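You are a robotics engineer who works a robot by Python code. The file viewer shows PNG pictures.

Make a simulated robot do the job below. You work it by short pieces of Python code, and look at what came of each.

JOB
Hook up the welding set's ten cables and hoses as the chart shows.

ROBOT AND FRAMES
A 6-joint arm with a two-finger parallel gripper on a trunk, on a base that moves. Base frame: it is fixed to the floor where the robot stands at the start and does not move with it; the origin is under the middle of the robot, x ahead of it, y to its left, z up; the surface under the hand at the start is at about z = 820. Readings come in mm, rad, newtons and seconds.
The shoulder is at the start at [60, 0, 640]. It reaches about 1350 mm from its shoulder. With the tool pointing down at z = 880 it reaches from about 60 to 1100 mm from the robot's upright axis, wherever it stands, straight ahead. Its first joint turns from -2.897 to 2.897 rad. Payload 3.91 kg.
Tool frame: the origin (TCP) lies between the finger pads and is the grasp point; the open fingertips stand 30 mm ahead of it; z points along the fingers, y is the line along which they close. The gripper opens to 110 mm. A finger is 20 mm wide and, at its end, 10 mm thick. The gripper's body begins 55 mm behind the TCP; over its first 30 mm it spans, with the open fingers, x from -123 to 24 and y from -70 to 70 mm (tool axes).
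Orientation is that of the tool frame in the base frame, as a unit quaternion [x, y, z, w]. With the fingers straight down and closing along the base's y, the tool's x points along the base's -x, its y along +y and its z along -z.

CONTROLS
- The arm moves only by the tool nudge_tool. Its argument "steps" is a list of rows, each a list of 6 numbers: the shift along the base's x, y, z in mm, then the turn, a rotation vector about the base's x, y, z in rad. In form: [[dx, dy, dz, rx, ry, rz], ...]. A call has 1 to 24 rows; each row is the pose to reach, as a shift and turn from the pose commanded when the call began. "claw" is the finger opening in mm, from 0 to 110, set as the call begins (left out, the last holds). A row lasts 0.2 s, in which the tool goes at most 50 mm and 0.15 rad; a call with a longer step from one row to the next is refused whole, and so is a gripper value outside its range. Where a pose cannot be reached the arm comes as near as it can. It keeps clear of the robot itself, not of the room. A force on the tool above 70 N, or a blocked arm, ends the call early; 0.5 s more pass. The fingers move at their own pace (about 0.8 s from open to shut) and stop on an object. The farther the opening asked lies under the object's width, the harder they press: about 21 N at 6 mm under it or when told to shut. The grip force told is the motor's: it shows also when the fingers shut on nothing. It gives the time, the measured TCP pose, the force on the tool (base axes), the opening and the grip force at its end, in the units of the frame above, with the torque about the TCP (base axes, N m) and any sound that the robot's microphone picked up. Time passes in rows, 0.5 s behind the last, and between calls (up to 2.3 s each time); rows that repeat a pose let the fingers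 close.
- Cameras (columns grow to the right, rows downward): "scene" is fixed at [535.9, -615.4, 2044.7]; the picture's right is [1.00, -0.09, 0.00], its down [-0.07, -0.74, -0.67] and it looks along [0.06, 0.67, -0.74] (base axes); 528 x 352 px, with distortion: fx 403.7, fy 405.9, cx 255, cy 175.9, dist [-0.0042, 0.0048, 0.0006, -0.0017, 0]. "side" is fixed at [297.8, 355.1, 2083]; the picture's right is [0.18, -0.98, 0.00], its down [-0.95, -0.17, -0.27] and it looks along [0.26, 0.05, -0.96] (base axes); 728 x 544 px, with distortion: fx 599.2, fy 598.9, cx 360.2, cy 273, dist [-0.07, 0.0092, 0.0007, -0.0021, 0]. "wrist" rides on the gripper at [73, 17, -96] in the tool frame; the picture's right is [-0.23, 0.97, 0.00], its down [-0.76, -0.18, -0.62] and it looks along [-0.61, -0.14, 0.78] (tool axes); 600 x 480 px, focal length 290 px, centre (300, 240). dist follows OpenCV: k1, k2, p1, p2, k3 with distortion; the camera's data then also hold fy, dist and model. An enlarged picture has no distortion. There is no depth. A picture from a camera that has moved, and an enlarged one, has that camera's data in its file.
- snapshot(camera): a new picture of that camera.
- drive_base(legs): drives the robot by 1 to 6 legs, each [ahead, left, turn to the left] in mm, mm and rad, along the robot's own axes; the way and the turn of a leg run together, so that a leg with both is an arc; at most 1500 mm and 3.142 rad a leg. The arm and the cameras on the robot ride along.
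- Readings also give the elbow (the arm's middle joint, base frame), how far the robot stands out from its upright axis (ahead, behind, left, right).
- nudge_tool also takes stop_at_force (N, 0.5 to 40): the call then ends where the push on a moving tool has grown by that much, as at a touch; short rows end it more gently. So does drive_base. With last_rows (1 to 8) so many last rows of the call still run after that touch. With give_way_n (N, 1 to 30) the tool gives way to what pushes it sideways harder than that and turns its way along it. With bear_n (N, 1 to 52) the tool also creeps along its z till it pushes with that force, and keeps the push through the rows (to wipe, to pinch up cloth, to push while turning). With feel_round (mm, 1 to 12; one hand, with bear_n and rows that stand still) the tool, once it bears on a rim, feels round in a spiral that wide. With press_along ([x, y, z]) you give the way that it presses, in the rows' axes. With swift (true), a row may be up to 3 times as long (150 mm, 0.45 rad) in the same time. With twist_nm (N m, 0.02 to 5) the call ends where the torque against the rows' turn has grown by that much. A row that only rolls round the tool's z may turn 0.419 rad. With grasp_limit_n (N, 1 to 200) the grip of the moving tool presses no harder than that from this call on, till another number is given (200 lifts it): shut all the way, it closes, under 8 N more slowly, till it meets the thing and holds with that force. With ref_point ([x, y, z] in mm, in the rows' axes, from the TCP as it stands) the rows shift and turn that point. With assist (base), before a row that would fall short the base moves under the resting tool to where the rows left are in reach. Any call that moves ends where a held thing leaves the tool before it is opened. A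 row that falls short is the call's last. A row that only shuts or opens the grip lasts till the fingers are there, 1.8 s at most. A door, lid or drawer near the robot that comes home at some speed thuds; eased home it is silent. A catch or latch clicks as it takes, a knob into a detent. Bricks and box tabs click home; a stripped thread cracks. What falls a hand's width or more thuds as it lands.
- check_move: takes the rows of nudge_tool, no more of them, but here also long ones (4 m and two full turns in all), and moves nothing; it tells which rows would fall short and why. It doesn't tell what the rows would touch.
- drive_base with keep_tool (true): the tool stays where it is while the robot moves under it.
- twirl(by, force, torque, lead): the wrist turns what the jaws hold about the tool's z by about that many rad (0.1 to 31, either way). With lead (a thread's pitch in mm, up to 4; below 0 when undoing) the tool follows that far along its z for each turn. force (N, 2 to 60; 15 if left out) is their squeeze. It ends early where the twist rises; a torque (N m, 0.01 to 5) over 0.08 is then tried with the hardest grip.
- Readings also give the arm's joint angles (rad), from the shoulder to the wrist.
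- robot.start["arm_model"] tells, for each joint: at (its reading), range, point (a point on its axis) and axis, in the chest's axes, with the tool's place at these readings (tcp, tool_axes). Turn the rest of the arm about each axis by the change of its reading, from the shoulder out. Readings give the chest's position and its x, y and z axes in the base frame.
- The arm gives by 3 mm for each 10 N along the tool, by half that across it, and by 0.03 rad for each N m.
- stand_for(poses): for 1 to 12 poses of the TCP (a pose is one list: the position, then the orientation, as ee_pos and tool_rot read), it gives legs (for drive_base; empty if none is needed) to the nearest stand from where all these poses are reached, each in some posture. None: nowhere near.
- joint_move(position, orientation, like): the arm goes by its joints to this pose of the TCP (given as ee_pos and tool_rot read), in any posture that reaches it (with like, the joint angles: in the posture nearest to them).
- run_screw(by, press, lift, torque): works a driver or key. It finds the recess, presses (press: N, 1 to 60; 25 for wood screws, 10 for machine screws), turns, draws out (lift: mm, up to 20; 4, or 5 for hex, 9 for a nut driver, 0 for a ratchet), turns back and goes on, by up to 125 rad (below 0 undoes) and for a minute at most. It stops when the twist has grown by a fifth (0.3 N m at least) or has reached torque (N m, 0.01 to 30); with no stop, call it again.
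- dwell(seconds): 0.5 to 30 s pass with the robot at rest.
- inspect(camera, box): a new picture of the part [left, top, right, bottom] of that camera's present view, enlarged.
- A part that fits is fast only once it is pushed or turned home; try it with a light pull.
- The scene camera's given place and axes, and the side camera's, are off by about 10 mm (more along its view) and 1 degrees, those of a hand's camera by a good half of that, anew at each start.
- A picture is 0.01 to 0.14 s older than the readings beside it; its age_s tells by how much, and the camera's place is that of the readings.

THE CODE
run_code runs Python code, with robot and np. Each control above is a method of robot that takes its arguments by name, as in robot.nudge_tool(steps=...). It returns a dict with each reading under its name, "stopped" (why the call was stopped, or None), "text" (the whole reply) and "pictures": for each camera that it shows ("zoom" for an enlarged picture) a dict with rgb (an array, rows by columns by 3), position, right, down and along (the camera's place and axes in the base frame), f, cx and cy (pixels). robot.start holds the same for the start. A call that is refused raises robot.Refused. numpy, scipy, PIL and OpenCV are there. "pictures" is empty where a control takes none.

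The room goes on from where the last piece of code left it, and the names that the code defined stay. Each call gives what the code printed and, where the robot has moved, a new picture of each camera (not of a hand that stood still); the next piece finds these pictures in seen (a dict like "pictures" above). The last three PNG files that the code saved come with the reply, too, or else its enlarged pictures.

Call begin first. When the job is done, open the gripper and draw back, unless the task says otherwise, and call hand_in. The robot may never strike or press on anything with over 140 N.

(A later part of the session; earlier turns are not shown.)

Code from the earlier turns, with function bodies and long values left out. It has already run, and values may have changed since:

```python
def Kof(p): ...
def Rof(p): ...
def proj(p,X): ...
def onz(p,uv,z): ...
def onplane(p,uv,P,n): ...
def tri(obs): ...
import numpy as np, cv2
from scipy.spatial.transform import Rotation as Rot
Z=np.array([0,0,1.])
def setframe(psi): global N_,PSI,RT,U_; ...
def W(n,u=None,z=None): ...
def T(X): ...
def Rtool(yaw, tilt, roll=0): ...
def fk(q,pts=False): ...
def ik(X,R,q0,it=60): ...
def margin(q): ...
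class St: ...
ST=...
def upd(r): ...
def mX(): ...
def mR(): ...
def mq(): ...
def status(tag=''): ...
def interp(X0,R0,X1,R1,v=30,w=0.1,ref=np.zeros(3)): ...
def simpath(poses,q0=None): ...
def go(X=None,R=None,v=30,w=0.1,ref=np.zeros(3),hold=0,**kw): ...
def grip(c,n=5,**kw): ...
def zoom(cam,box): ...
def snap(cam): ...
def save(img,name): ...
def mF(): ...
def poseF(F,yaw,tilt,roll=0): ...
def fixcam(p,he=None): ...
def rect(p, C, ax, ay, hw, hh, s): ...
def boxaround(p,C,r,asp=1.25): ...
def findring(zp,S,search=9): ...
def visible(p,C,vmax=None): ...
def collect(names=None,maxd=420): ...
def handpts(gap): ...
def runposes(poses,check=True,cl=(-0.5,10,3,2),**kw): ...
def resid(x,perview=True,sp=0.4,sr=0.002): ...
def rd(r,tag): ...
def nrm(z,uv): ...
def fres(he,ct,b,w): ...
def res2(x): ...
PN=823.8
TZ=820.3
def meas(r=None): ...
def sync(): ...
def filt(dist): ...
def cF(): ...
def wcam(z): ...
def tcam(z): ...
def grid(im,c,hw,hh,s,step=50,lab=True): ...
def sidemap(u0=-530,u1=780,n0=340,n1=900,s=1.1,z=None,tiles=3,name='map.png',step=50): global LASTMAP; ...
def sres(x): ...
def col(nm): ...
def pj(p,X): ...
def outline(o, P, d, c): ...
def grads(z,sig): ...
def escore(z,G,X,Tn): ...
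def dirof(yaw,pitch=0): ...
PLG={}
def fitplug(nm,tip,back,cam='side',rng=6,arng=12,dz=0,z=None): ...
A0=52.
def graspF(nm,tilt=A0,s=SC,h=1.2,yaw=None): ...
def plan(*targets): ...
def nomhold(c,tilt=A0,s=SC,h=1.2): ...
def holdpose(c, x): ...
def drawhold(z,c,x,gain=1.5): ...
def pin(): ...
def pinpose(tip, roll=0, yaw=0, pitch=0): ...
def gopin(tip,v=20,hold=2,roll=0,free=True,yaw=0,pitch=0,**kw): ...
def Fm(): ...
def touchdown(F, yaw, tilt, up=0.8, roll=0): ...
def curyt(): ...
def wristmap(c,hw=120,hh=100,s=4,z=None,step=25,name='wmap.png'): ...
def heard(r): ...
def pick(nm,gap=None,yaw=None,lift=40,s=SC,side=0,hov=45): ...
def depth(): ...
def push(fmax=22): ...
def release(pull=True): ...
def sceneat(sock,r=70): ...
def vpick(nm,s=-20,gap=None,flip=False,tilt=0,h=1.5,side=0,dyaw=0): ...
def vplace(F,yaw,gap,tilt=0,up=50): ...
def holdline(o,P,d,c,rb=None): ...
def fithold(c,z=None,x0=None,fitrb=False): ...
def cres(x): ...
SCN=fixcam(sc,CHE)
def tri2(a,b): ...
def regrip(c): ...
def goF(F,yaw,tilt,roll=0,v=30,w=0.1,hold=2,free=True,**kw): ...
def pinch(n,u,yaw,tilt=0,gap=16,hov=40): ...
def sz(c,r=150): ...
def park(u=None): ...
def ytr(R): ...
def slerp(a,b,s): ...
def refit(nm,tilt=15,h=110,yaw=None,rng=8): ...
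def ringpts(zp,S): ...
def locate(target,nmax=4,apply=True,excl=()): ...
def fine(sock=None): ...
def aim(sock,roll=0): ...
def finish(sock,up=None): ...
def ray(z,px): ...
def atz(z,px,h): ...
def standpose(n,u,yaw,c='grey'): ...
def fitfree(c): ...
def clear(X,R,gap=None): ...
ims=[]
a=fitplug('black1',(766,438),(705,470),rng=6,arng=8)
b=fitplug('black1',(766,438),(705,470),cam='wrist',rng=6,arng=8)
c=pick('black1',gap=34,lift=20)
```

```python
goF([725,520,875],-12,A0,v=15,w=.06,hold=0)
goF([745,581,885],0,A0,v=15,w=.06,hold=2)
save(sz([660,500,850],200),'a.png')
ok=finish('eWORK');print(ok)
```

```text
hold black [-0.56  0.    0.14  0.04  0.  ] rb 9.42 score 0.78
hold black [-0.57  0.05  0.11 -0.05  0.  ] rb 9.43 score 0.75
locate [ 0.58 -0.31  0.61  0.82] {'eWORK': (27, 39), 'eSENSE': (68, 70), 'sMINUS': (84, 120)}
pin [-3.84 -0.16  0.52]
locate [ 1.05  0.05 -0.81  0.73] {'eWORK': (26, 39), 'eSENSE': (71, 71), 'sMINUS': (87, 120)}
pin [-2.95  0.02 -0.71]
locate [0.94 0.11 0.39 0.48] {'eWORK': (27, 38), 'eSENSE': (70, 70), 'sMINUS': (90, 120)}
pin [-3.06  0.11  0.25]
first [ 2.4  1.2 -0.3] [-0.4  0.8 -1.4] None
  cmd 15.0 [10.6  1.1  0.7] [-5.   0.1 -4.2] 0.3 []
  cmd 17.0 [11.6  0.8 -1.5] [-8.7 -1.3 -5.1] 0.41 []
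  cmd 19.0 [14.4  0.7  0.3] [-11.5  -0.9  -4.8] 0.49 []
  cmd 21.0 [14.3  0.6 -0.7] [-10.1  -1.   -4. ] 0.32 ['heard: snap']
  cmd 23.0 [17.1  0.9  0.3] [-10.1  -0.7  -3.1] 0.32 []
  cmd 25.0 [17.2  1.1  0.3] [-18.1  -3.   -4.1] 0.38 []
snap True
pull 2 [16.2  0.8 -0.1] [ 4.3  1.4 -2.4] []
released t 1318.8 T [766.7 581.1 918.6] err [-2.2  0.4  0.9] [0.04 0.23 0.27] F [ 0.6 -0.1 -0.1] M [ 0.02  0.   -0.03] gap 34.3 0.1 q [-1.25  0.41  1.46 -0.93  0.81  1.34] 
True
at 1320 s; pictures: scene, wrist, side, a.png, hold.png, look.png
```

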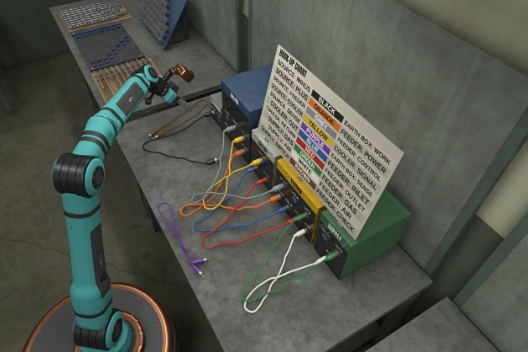

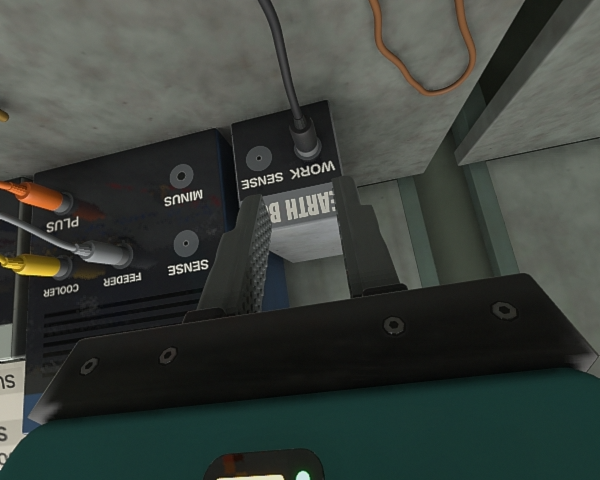

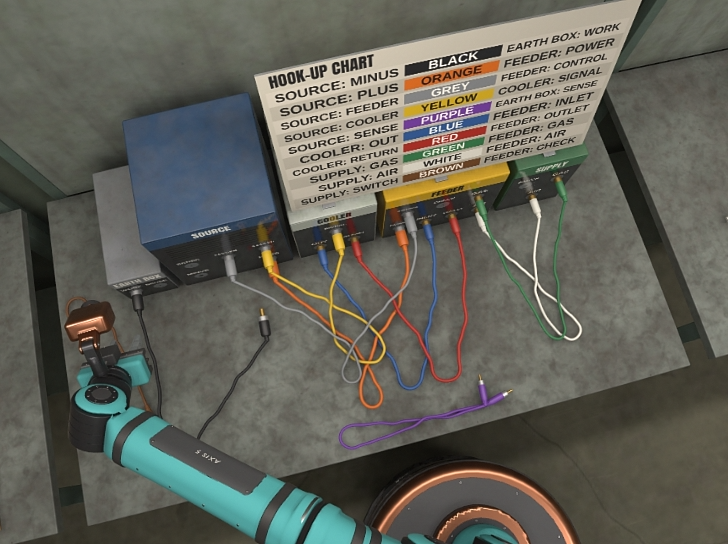

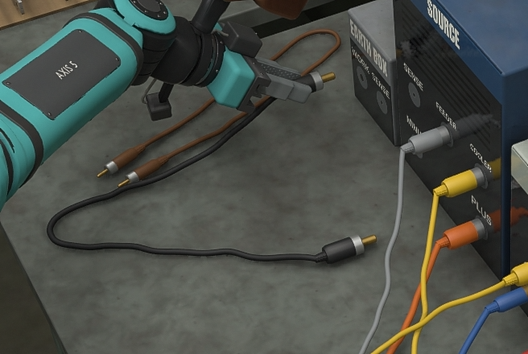

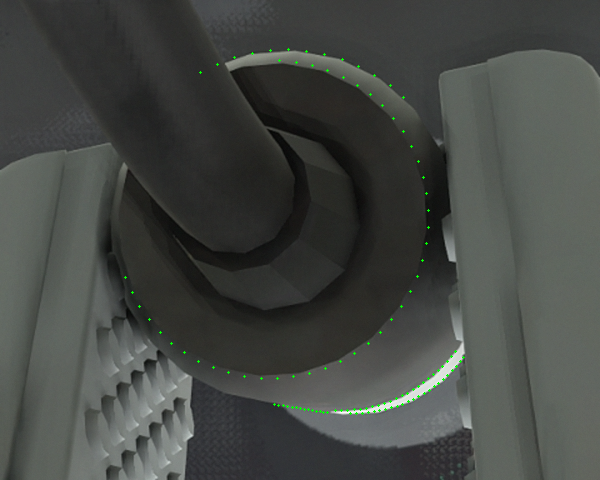

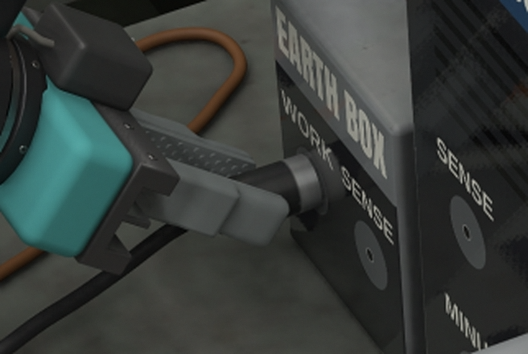

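```python
m=sidemap(200,480,560,860,s=2.5,tiles=1,step=25)
a=fitplug('black2',(732,345),(668,350),rng=12,arng=16)
g=PLG['black2'];d=T(dirof(g['yaw']))
goF([640,420,1000],0,30,v=35,hold=0)
goF(np.r_[(g['P']-70*d)[:2],930],g['yaw'],28,v=30,hold=3)
b=fitplug('black2',(g['P']+18*d)[:2],(g['P']-30*d)[:2],cam='wrist',rng=6,arng=8);save(np.hstack([a,b]),'fit.png')
```

```text
black2 [713.9 336.9 831.3] -2.2 0.62
black2 [713.6 336.8 831.3] -2.1 0.5
at 1324 s; pictures: scene, wrist, side, map.png, fit.png
```

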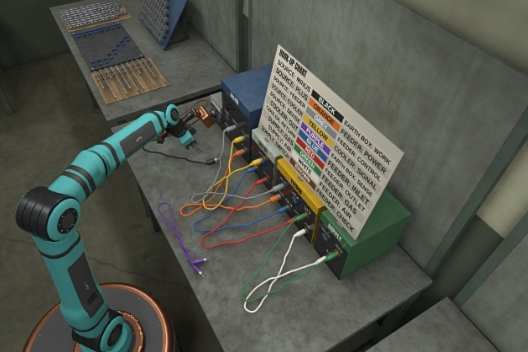

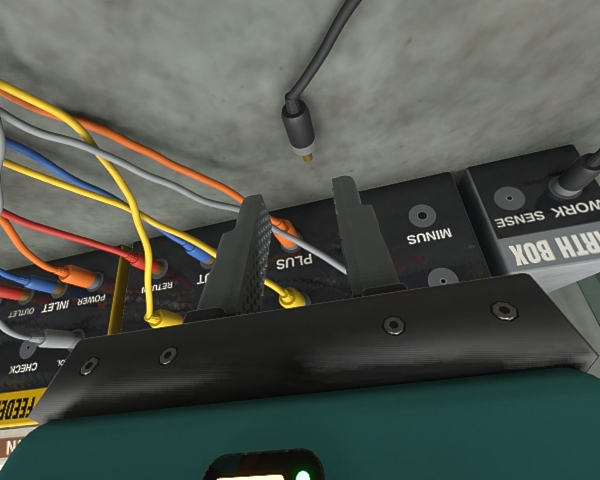

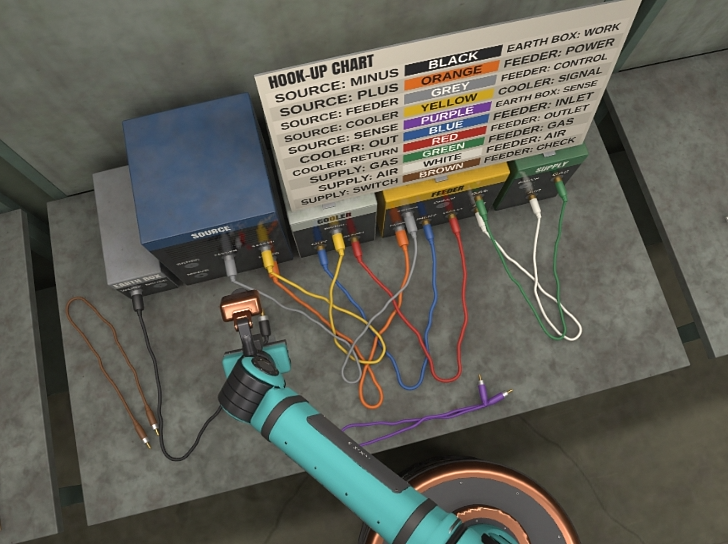

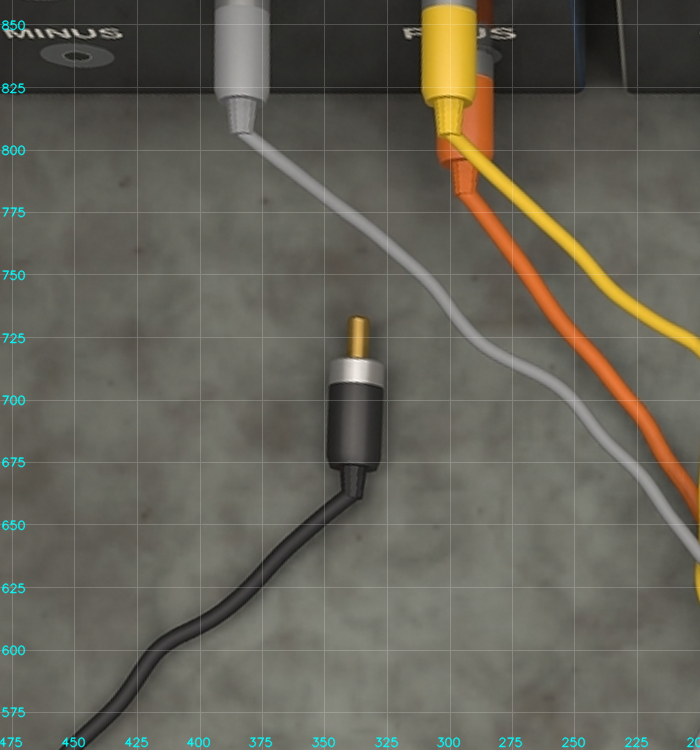

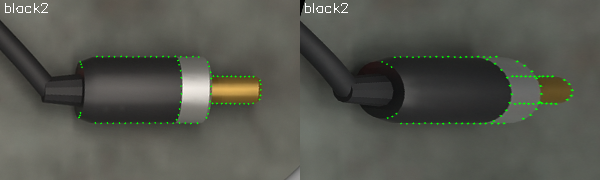

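```python
c=pick('black2',gap=34,lift=20)
if c is not None:
    save(c,'hold.png')
    goF([695,420,875],0,A0,v=15,hold=0)
    goF([745,441,880],0,A0,v=15,hold=2);status()
    save(sz([740,420,900],130),'look.png')
```

```text
touch True corner height 0.7 [ 0.3 -0.3 -0.4]
gripped t 1330.4 T [666.1 339.1 847.7] err [-0.3  0.1 -0.9] [-0.31 -0.19  0.  ] F [-0.3 -0.6  0.6] M [-0.02  0.02 -0.01] gap 20.7 20.9 q [-1.11  0.08  2.06 -1.2   0.6   1.63] 
hold black [ 0.42 -0.11  0.23  0.08  0.  ] rb 9.37 score 0.70
 t 1334.4 T [720.8 440.8 896.4] err [-0.2 -0.1 -0.7] [-0.17 -0.14 -0.04] F [-0.  -0.3 -0.5] M [0.   0.03 0.  ] gap 20.7 21.0 q [-1.17  0.21  1.79 -1.04  0.67  1.44]
at 1334 s; pictures: scene, wrist, side, hold.png, look.png
```

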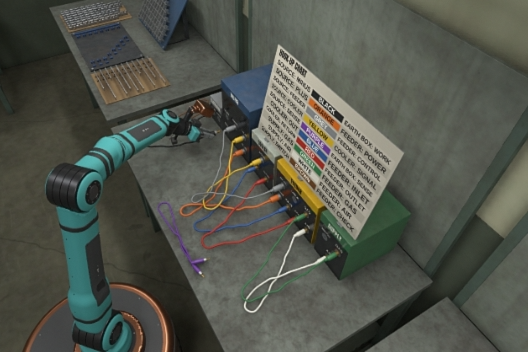

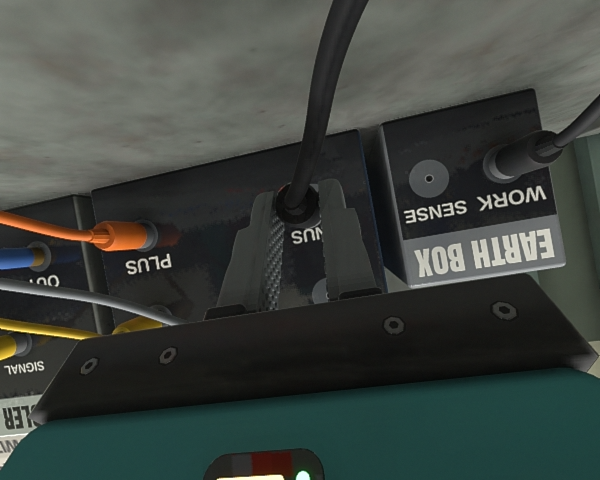

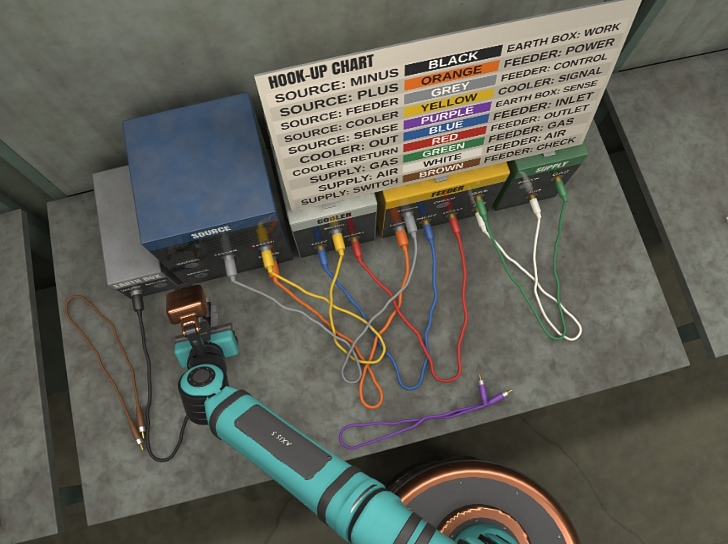

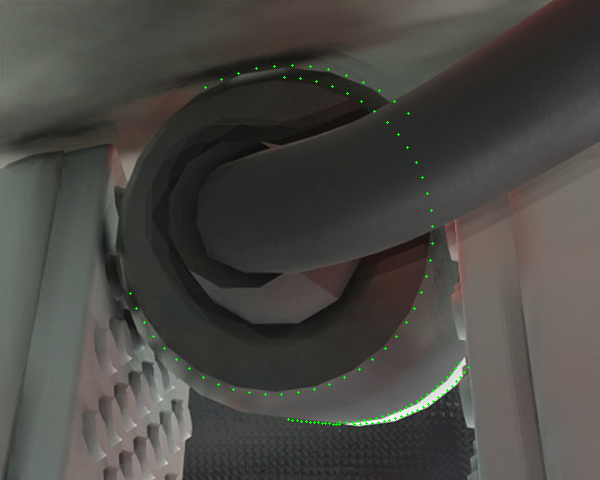

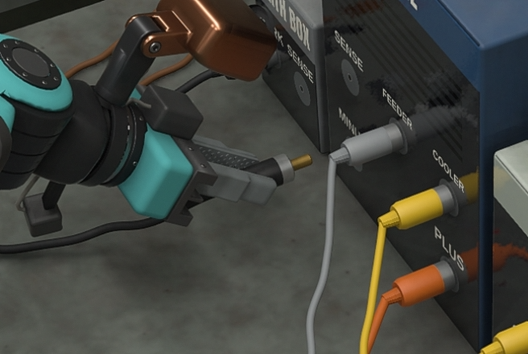

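```python
ok=finish('sMINUS');print(ok)
```

```text
hold black [ 0.44 -0.13  0.26  0.01  0.  ] rb 9.36 score 0.68
hold black [ 0.45 -0.09  0.24  0.04  0.  ] rb 9.36 score 0.60
locate [ 0.7   0.25  0.08 -1.04] {'sMINUS': (24, 31), 'eSENSE': (115, 120), 'eWORK': (55, 61), 'sPLUS': (52, 64)}
pin [-4.45 -0.02  0.11]
first [ 3.9  0.1 -0.8] [-3.7  0.9 -1.5] None
  cmd 15.0 [10.9  2.  -1.2] [-10.3   0.5  -2.5] 0.31 []
  cmd 17.0 [12.9 -0.2 -0.1] [-13.5   0.6  -2.1] 0.33 []
  cmd 19.0 [14.4  0.6 -0.5] [-10.2   0.4  -2. ] 0.26 ['heard: snap']
  cmd 21.0 [16.2  0.  -0. ] [-13.6  -1.2  -2.1] 0.21 []
  cmd 23.0 [16.1 -0.  -0.1] [-21.2  -2.3  -2.9] 0.31 []
snap True
pull 2 [16.1  0.3  0. ] [ 4.3  1.9 -1. ] []
released t 1350.8 T [766.5 441.4 916.8] err [0.5 0.8 0.4] [ 0.26 -0.05  0.17] F [-0.3 -1.4  0.7] M [-0.03 -0.03  0.  ] gap 33.9 0.1 q [-1.13  0.25  1.7  -0.97  0.66  1.34] 
True
at 1352 s; pictures: scene, wrist, side, hold.png, look.png
```

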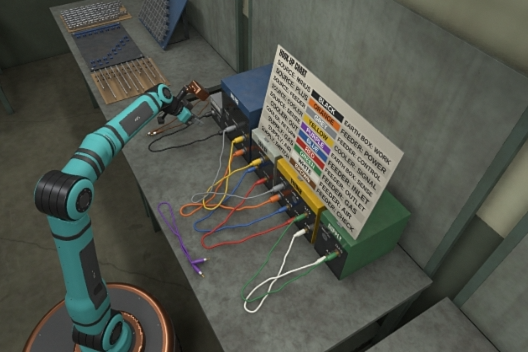

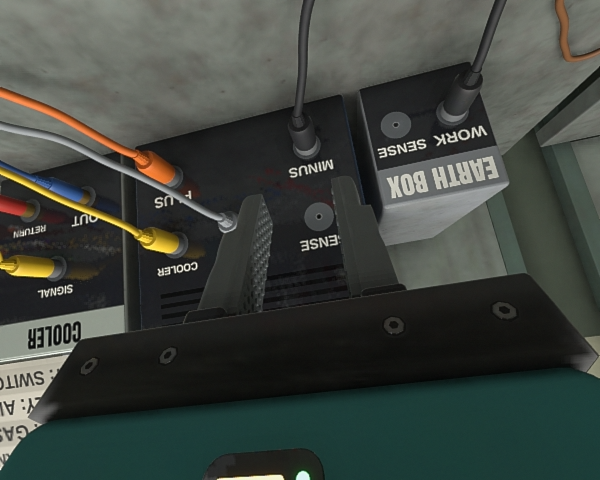

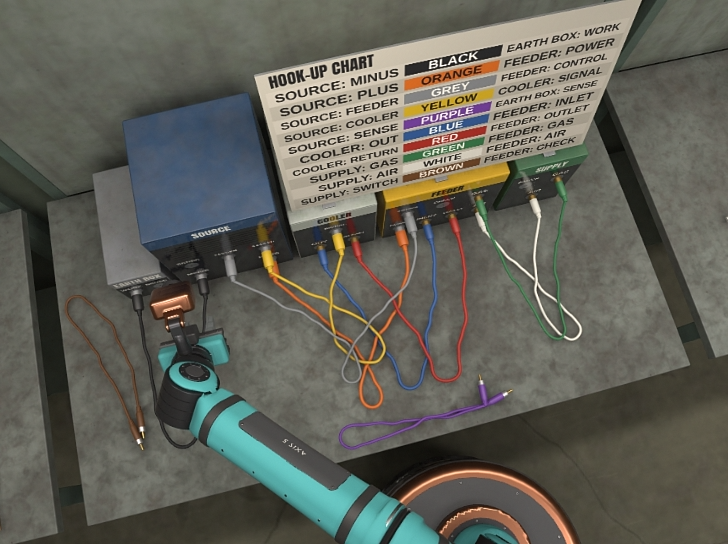

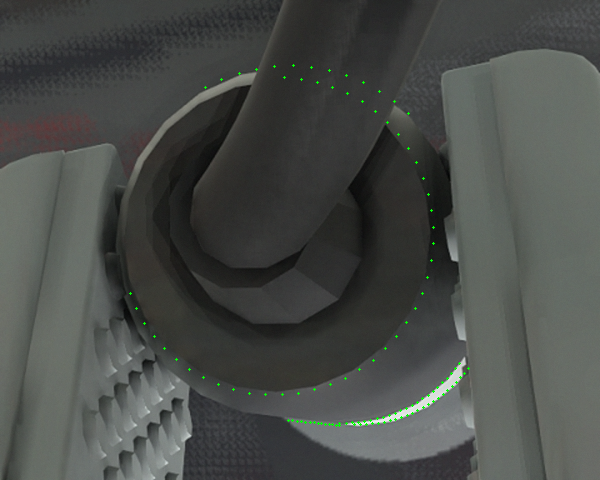

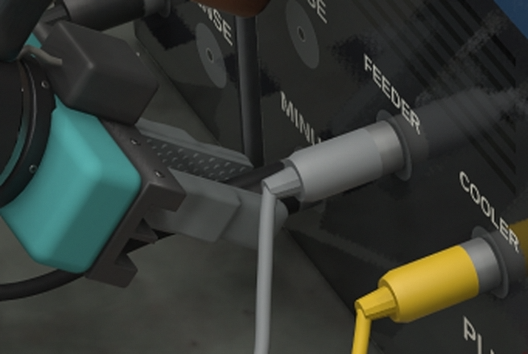

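```python
goF([600,300,1060],0,25,v=40,hold=1)
m=sidemap(500,790,440,900,s=2.2,tiles=1,step=25)
for yy,t in((110,0),(110,20),(70,20),(25,20)):
    print(yy,t);plan(([640,715,1000],yy/2,15),([800,730,930],yy,t),([852,735,825],yy,t))
```

```text
110 0
[ 640  715 1000] [55. 15.] margin 0.60 dq 0.08 [-1.32  0.54  0.93  0.02  1.41 -0.06] minJ6 1.20 [177. 256. 169. 133.]
[800 730 930] [110   0] margin -9.00 dq 0.34 [-1.21  1.07  0.09  0.    1.98 -1.13] minJ6 1.45 [110. 185. 251.  71.]
[852 735 825] [110   0] margin -9.00 dq 0.02 [-1.18  1.16  0.09  0.    1.89 -1.16] minJ6 1.89 [  5.  80. 199. 159.]
110 20
[ 640  715 1000] [55. 15.] margin 0.60 dq 0.08 [-1.32  0.54  0.93  0.02  1.41 -0.06] minJ6 1.20 [177. 256. 169. 133.]
[800 730 930] [110  20] margin -9.00 dq 0.14 [-1.14  0.91  0.41  0.32  1.68 -1.14] minJ6 1.41 [106. 181. 247. -34.]
[852 735 825] [110  20] margin -9.00 dq 0.46 [-1.11  1.11  0.21  0.33  1.7  -1.16] minJ6 1.65 [   1.   76.  195. -116.]
70 20
[ 640  715 1000] [35. 15.] margin 0.58 dq 0.08 [-1.34  0.54  0.92 -0.08  1.43  0.31] minJ6 1.21 [177. 256. 171. 126.]
[800 730 930] [70 20] margin 0.59 dq 0.11 [-1.18  0.79  0.63  0.16  1.41 -0.47] minJ6 1.37 [106. 181. 255.  28.]
[852 735 825] [70 20] margin 0.61 dq 0.03 [-1.15  0.87  0.67  0.17  1.29 -0.52] minJ6 1.29 [  1.  76. 203. -54.]
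25 20
[ 640  715 1000] [12. 15.] margin 0.51 dq 0.09 [-1.37  0.57  0.87 -0.17  1.5   0.72] minJ6 1.22 [177. 256. 178. 124.]
[800 730 930] [25 20] margin 0.53 dq 0.05 [-1.24  0.78  0.64 -0.13  1.39  0.39] minJ6 1.39 [106. 181. 265. 190.]
[852 735 825] [25 20] margin 0.63 dq 0.04 [-1.21  0.86  0.7  -0.12  1.26  0.37] minJ6 1.26 [  1.  76. 213. 138.]
at 1354 s; pictures: scene, wrist, side, map.png
```

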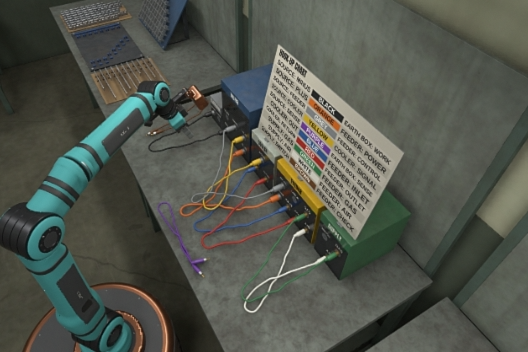

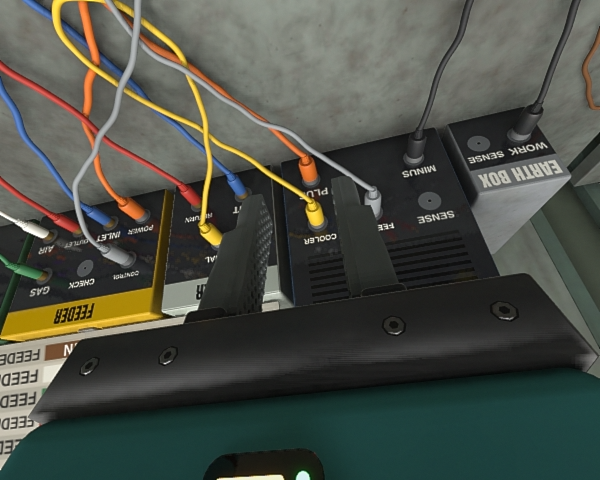

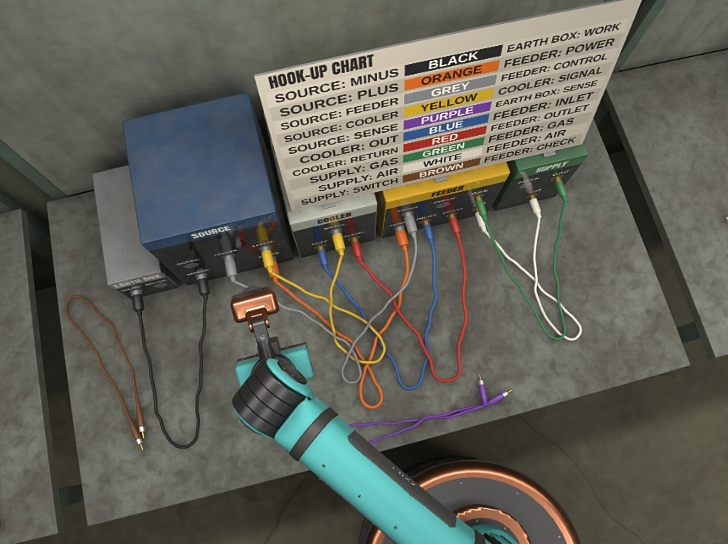

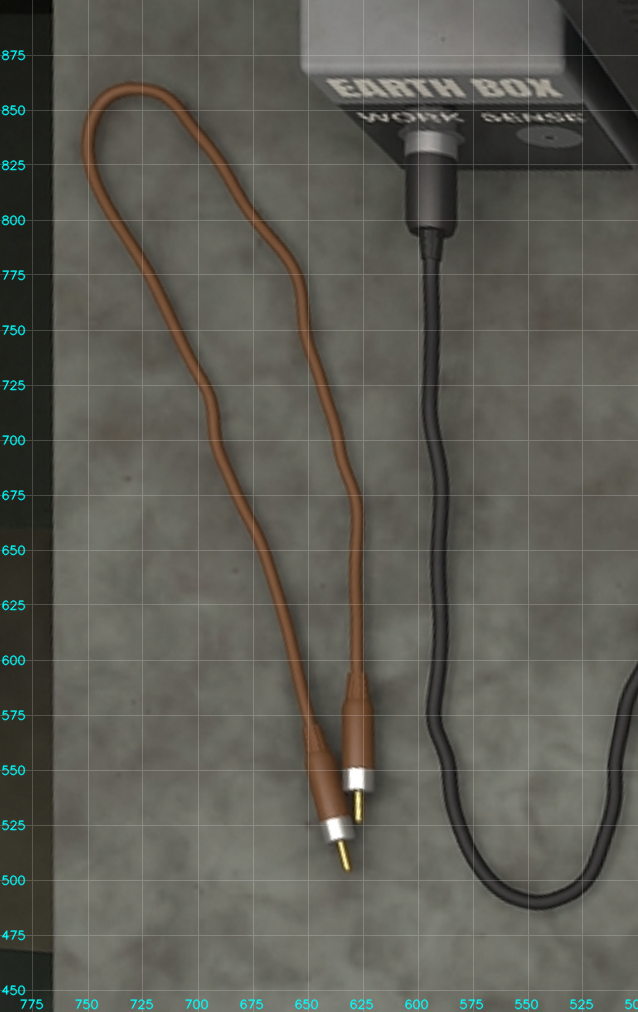

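```python
def clear(X,R,gap=None):
    gap=ST.r['finger_gap'] if gap is None else gap
    P,nf=handpts(gap);Q=T(X+P@R.T)
    back=np.where(Q[:,2]>1110,30,0)*(Q[:,1]<235)
    box=(Q[:,1]<624)&(Q[:,1]>-378)&~((Q[:,1]>520)&(Q[:,2]>975))
    dn=np.where(box,PN+back-Q[:,0],1085-Q[:,0])
    dz=np.where(Q[:,0]>370,Q[:,2]-TZ,999)
    return dz[:nf].min(),dz[nf:].min(),dn[:nf].min(),dn[nf:].min()
plan(([640,715,1000],26,15),([830,715,920],52,20),([855,713,825],52,20))
goF([640,715,1000],26,15,v=45,hold=0)
goF([830,715,920],52,20,v=30,hold=3)
wristmap((835,715),60,50,6)
```

```text
[ 640  715 1000] [26 15] margin 0.56 dq 0.09 [-1.35  0.55  0.91 -0.12  1.45  0.48] minJ6 1.21 [177. 256. 187. 109.]
[830 715 920] [52 20] margin 0.58 dq 0.08 [-1.17  0.8   0.64  0.05  1.36 -0.16] minJ6 1.35 [ 96. 171. 228. 172.]
[855 713 825] [52 20] margin 0.65 dq 0.05 [-1.15  0.81  0.79  0.06  1.2  -0.19] minJ6 1.20 [  1.  76. 203. -45.]
at 1359 s; pictures: scene, wrist, side, wmap.png
```

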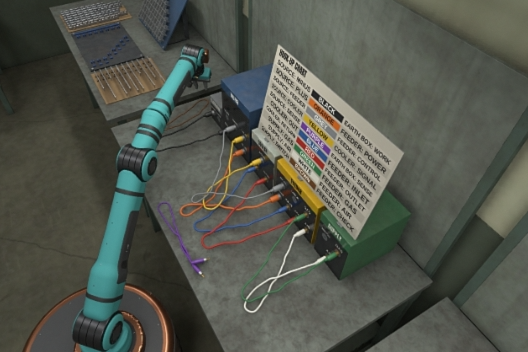

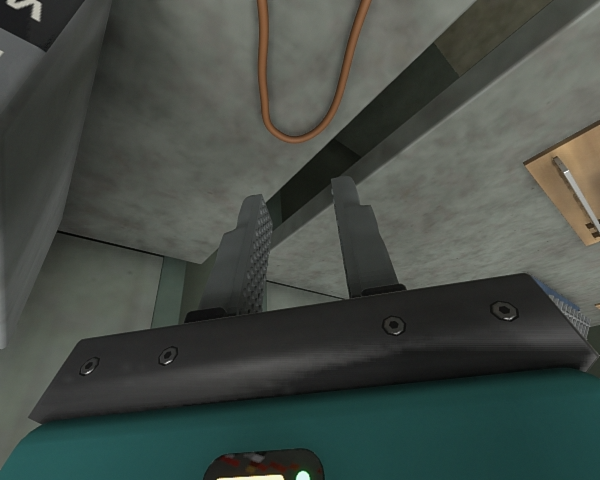

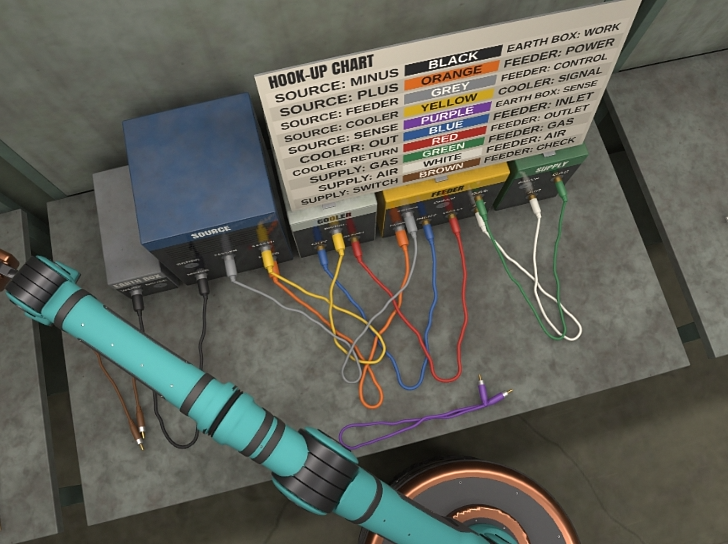

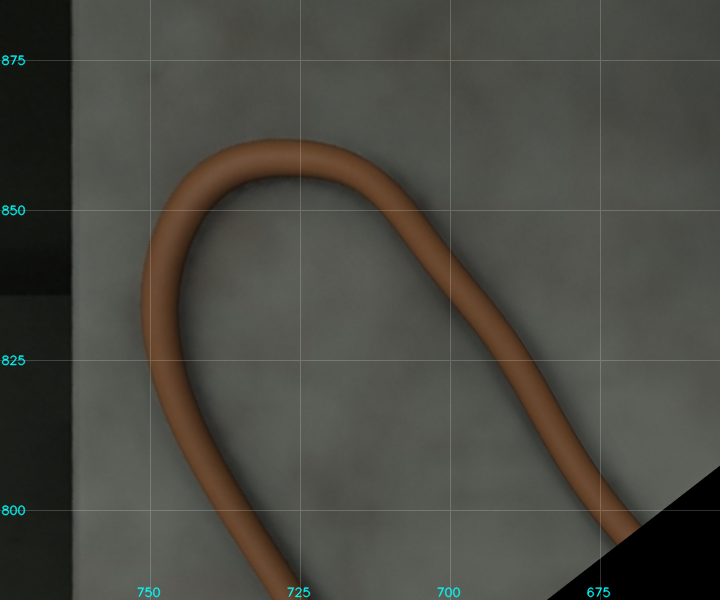

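```python
plan(([835,748,900],-3,22),([843,748,825],-3,22))
goF([835,745,915],20,22,v=20,hold=0)
ok=pinch(843.5,747.8,-3,tilt=22,gap=16,hov=50);print(ok)
if ok:
    goF([830,745,880],-3,22,v=10,hold=2);save(sz([720,690,860],200),'look.png')
plan(([740,720,1000],-3,25),([620,690,1130],-3,35),([540,660,1260],-3,40),([500,560,1310],-10,40),([480,200,1310],-50,30),([520,-200,1310],-100,25),([740,-440,1300],-120,20))
```

```text
[835 748 900] [-3 22] margin -9.00 dq 0.26 [-1.27  1.1   0.08 -0.3   1.7   0.82] minJ6 1.35 [ 76. 150. 228. 159.]
[843 748 825] [-3 22] margin -0.27 dq 0.13 [-1.26  1.31 -0.23 -0.3   1.8   0.78] minJ6 1.75 [  1.  75. 231. 157.]
touch True -0.7
pinched t 1369.8 T [831.4 748.  852.4] err [-0.9 -0.9  0.6] [-0.22  0.05 -0.04] F [-0.4 -0.9 -0.4] M [-0.01 -0.01 -0.01] gap 4.7 20.7 q [-1.26  0.91  0.59 -0.3   1.39  0.9 ] 
True
[ 740  720 1000] [-3 25] margin 0.46 dq 0.04 [-1.33  0.72  0.64 -0.35  1.52  0.93] minJ6 1.50 [ 76. 149. 260. 186.]
[ 620  690 1130] [-3 35] margin 0.49 dq 0.04 [-1.46  0.5   0.82 -0.53  1.52  1.03] minJ6 1.50 [194. 264. 353. 287.]
[ 540  660 1260] [-3 40] margin 0.31 dq 0.04 [-1.54  0.45  0.65 -0.64  1.69  0.98] minJ6 1.54 [326. 386. 470. 424.]
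[ 500  560 1310] [-10  40] margin 0.23 dq 0.04 [-1.54  0.3   0.79 -0.68  1.77  1.05] minJ6 1.71 [443. 494. 544. 288.]
[ 480  200 1310] [-50  30] margin 0.03 dq 0.05 [-1.15 -0.08  1.2  -0.57  1.97  1.36] minJ6 1.79 [483. 540. 316. 268.]
[ 520 -200 1310] [-100   25] margin 0.01 dq 0.06 [-0.26 -0.04  1.14 -0.48  2.    1.37] minJ6 1.98 [485. 551. 312. 252.]
[ 740 -440 1300] [-120   20] margin -9.00 dq 0.21 [ 0.02  0.58  0.33 -0.39  2.22  1.42] minJ6 2.00 [476. 551. 143.   7.]
at 1372 s; pictures: scene, wrist, side, look.png
```

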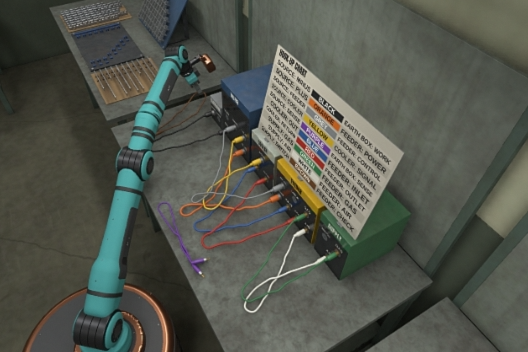

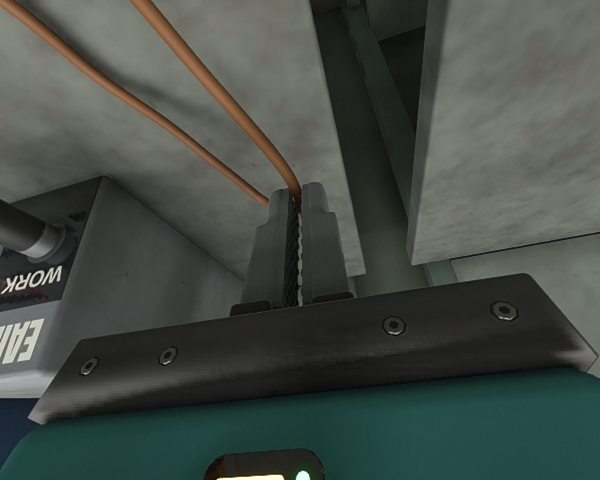

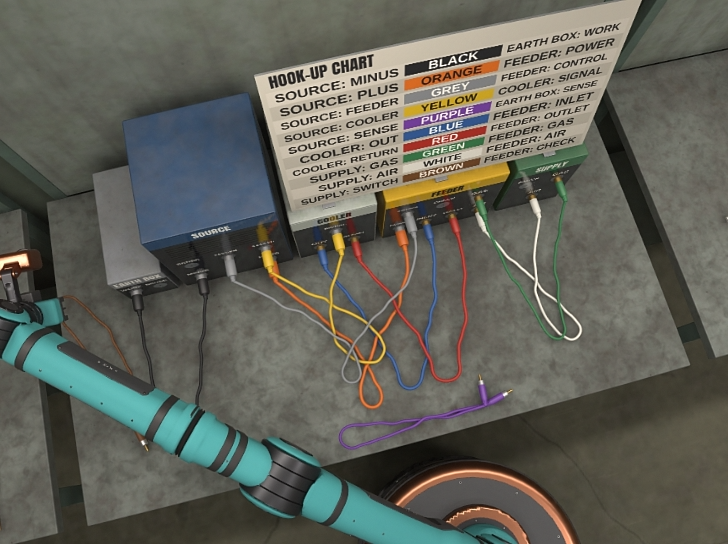

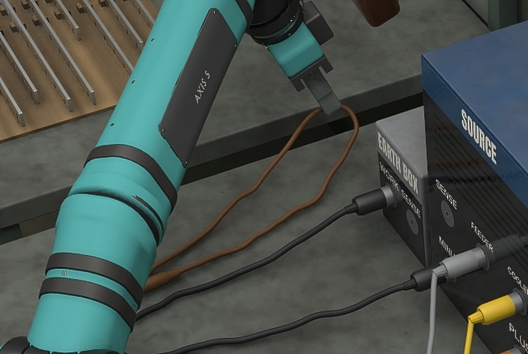

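```python
def Rlean(F,yaw,tilt,lean):
    h=W([F[0],F[1],0]);h/=np.linalg.norm(h);ax=np.cross(h,Z)
    return ytr(Rot.from_rotvec(ax*np.radians(lean)).as_matrix()@Rtool(yaw,tilt))
path=[([750,725,1000],5,28),([650,690,1120],15,40),([580,665,1220],25,52),([540,620,1300],30,60)]
plan(*path)
ims=[]
for F,y,t in path:
    r=goF(F,y,t,v=15,w=.06,hold=1);ims.append(sz([600,640,1000],300))
save(np.vstack([np.hstack(ims[:2]),np.hstack(ims[2:])]),'look.png')
p2=[([540,300,1310],10,55),([560,-50,1310],-20,50),([600,-350,1300],-50,45)]
for F,y,l in (([660,-450,1280],-90,25),([700,-480,1250],-122,25),([680,-480,1150],-135,18),([580,-470,1020],-160,8),([470,-460,860],-185,0)):
    p2.append((F,)+tuple(Rlean(F,y,15,l)))
plan(*p2)
```

```text
[ 750  725 1000] [ 5 28] margin 0.48 dq 0.06 [-1.32  0.69  0.71 -0.35  1.4   0.81] minJ6 1.40 [ 76. 149. 259. 187.]
[ 650  690 1120] [15 40] margin 0.64 dq 0.07 [-1.41  0.41  0.99 -0.47  1.21  0.77] minJ6 1.21 [195. 261. 342. 282.]
[ 580  665 1220] [25 52] margin 0.83 dq 0.04 [-1.46  0.23  1.13 -0.55  1.04  0.7 ] minJ6 1.04 [313. 357. 438. 402.]
[ 540  620 1300] [30 60] margin 0.99 dq 0.03 [-1.48  0.11  1.18 -0.57  0.95  0.64] minJ6 0.95 [412. 427. 504. 323.]
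[ 540  300 1310] [10 55] margin 0.91 dq 0.03 [-1.2  -0.23  1.48 -0.55  1.09  0.65] minJ6 0.96 [472. 471. 274. 270.]
[ 560  -50 1310] [-20  50] margin 0.85 dq 0.06 [-0.53 -0.34  1.53 -0.38  1.16  0.46] minJ6 1.11 [482. 495. 275. 263.]
[ 600 -350 1300] [-50  45] margin 0.80 dq 0.06 [ 0.   -0.1   1.32 -0.33  1.21  0.45] minJ6 1.16 [473. 508. 240. 205.]
[ 660 -450 1280] [-87.  30.  20.] margin 0.61 dq 0.08 [ 0.11  0.14  1.05 -0.26  1.39  1.06] minJ6 1.23 [451. 493. 222. 163.]
[ 700 -480 1250] [-122.   16.   25.] margin 0.46 dq 0.09 [ 0.11  0.28  0.88 -0.29  1.55  1.6 ] minJ6 1.41 [422. 468. 369. 100.]
[ 680 -480 1150] [-135.   12.   18.] margin 0.46 dq 0.06 [ 0.12  0.25  1.1  -0.28  1.55  1.82] minJ6 1.54 [324. 383. 374.  95.]
[ 580 -470 1020] [-160.   11.    7.] margin 0.45 dq 0.07 [ 0.2   0.16  1.44 -0.22  1.55  2.19] minJ6 1.55 [196. 270. 403. 118.]
[ 470 -460  860] [175.  15.   0.] margin 0.47 dq 0.06 [ 0.32  0.12  1.78 -0.16  1.45  2.52] minJ6 1.45 [ 37. 116. 501. 215.]
at 1383 s; pictures: scene, wrist, side, look.png
```

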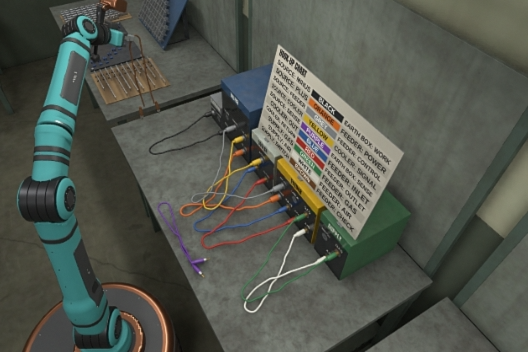

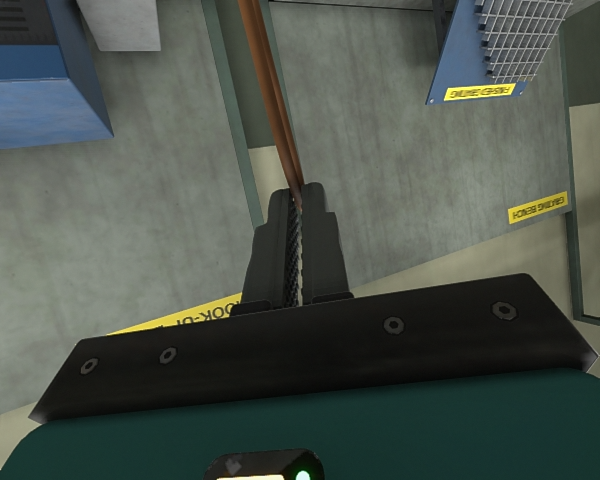

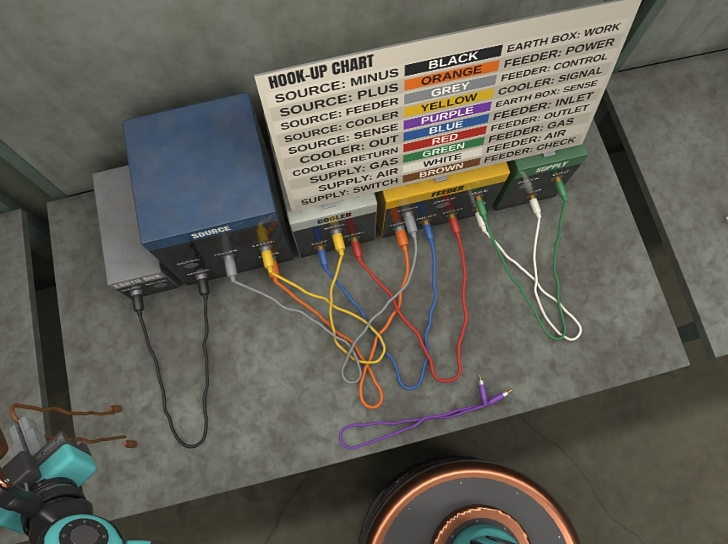

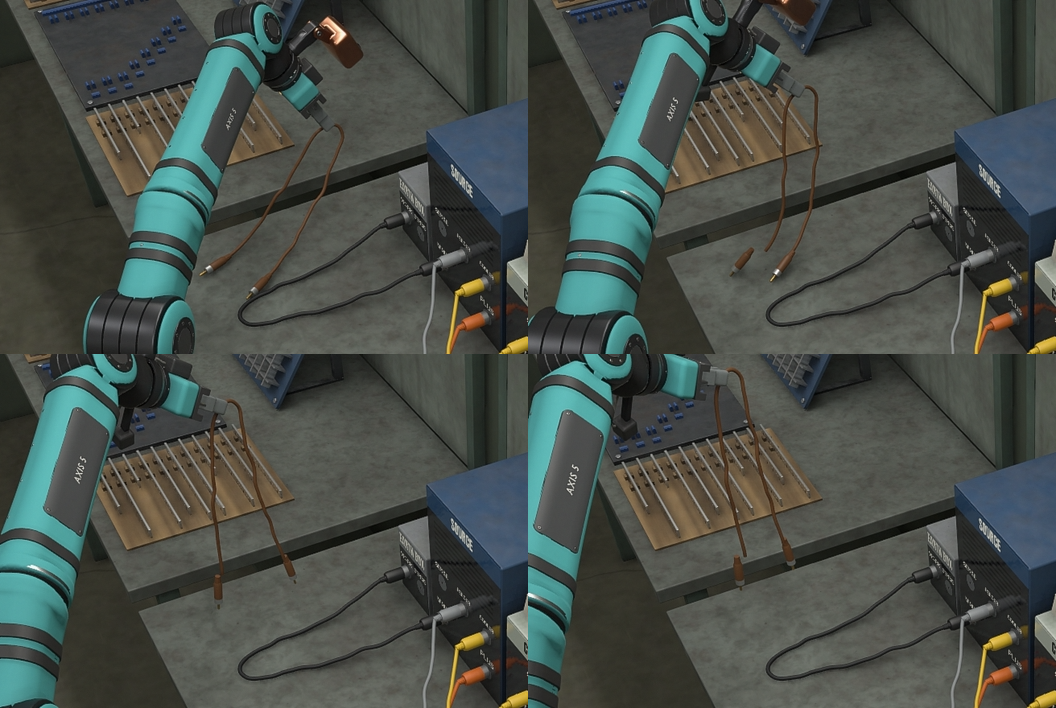

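```python
path=[([500,300,1320],10,58),([520,-50,1320],-20,55),([580,-350,1310],-55,52),([720,-465,1260],-85,50)]
plan(*path,([700,-465,1190],-88,48),([600,-465,1070],-90,45),([500,-465,940],-90,40),([470,-465,860],-90,35))
for F,y,t in path: goF(F,y,t,v=22,w=.06,hold=0)
robot.dwell(seconds=6)
save(sz([700,-430,980],280),'look.png')
```

```text
[ 500  300 1320] [10 58] margin 0.90 dq 0.04 [-1.28 -0.28  1.52 -0.64  1.11  0.73] minJ6 0.96 [473. 471. 288. 282.]
[ 520  -50 1320] [-20  55] margin 0.86 dq 0.07 [-0.56 -0.42  1.59 -0.45  1.11  0.51] minJ6 1.11 [491. 502. 315. 315.]
[ 580 -350 1310] [-55  52] margin 0.88 dq 0.06 [-0.03 -0.16  1.4  -0.49  1.13  0.6 ] minJ6 1.10 [482. 503. 260. 235.]
[ 720 -465 1260] [-85  50] margin 0.57 dq 0.08 [-0.04  0.25  1.01 -0.76  1.43  1.03] minJ6 1.16 [432. 458. 205.  71.]
[ 700 -465 1190] [-88  48] margin 0.59 dq 0.07 [-0.03  0.2   1.21 -0.76  1.37  1.16] minJ6 1.37 [362. 393. 355.  76.]
[ 600 -465 1070] [-90  45] margin 0.66 dq 0.08 [ 0.04  0.03  1.62 -0.75  1.19  1.28] minJ6 1.19 [243. 281. 384. 104.]
[ 500 -465  940] [-90  40] margin 0.61 dq 0.06 [ 0.15 -0.09  1.95 -0.71  0.98  1.31] minJ6 0.98 [113. 164. 483. 187.]
[ 470 -465  860] [-90  35] margin 0.49 dq 0.04 [ 0.21 -0.08  2.07 -0.65  0.87  1.3 ] minJ6 0.87 [ 34.  96. 577. 264.]
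at 1407 s; pictures: scene, wrist, side, look.png
```

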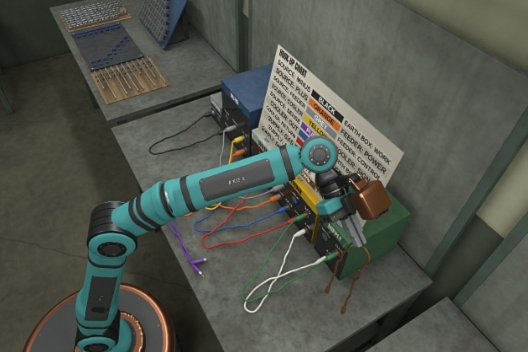

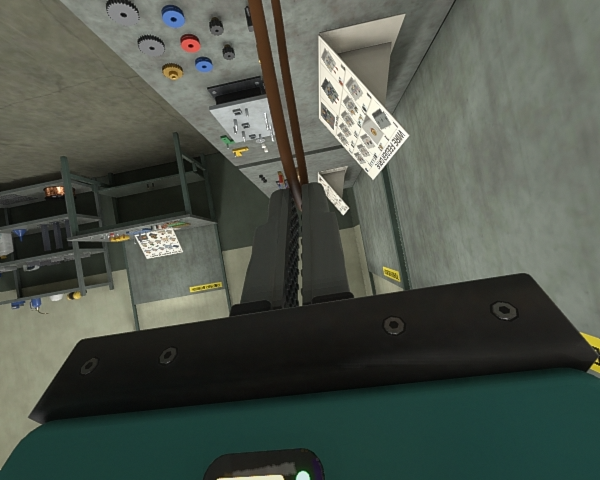

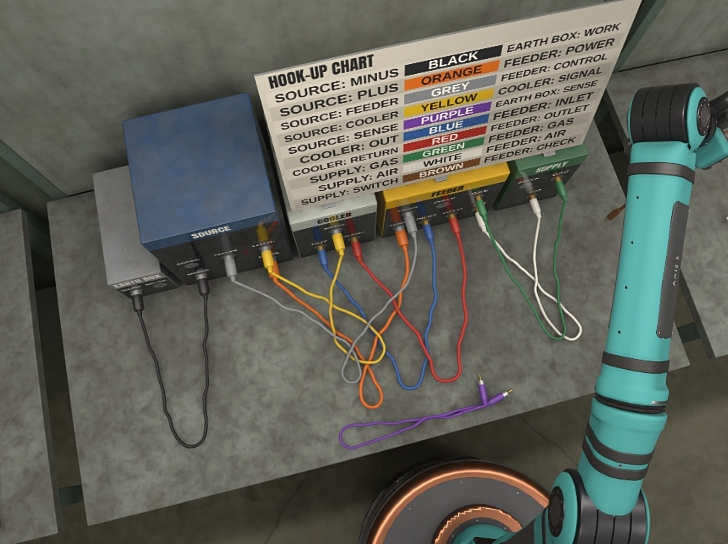

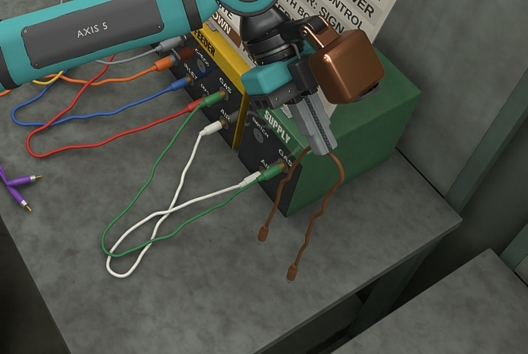

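```python
zs=zoom('scene',[300,255,390,330]);zd=zoom('side',[570,170,680,252])
save(zs['rgb'],'a.png');save(zd['rgb'],'b.png')
print(tri2((607,220),(327,293)))
def scat(px,h):
    zz=dict(SCN);return atz(zz,px,h).round()
for h in(880,900,920):print(scat((327,293),h),scat((342,314),h))
```

```text
(array([ 722., -411.,  908.]), [2.6, 2.6])
[ 737. -402.  880.] [ 736. -480.  880.]
[ 729. -409.  900.] [ 727. -485.  900.]
[ 720. -415.  920.] [ 719. -490.  920.]
at 1410 s; pictures: a.png, b.png
```

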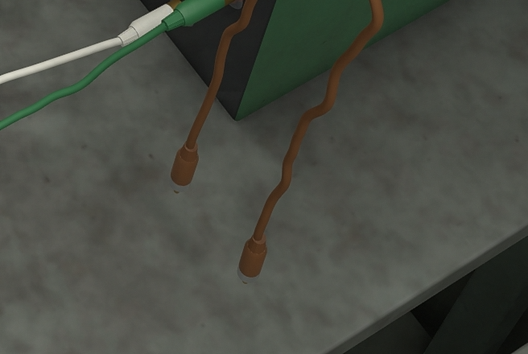

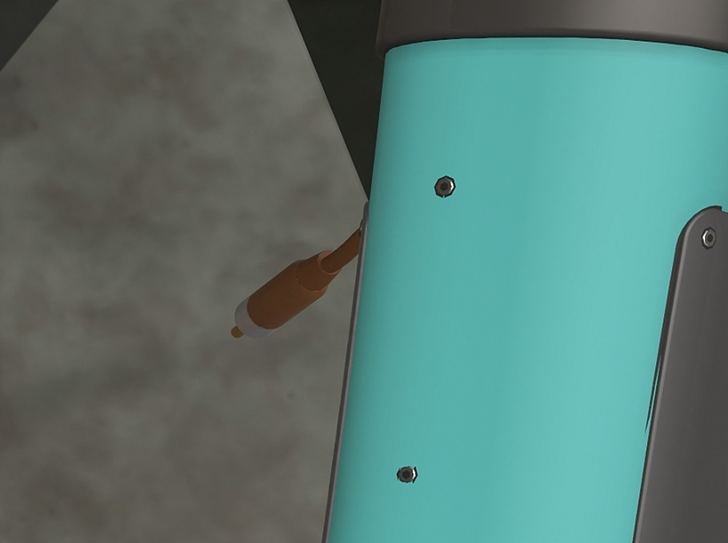

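```python
goF([775,-452,1215],-75,48,v=6,w=.03,hold=3)
robot.dwell(seconds=3)
ims=[]
for F,y,t in (([765,-452,1178],-76,48),([705,-450,1150],-80,46),([600,-450,1085],-85,44),([510,-450,990],-90,40),([460,-455,900],-95,35)):
    goF(F,y,t,v=12,w=.05,hold=1);ims.append(sz([640,-430,900],240))
save(np.vstack([np.hstack(ims[1:3]),np.hstack(ims[3:5])]),'look.png')
```

```text
at 1430 s; pictures: scene, wrist, side, look.png
```

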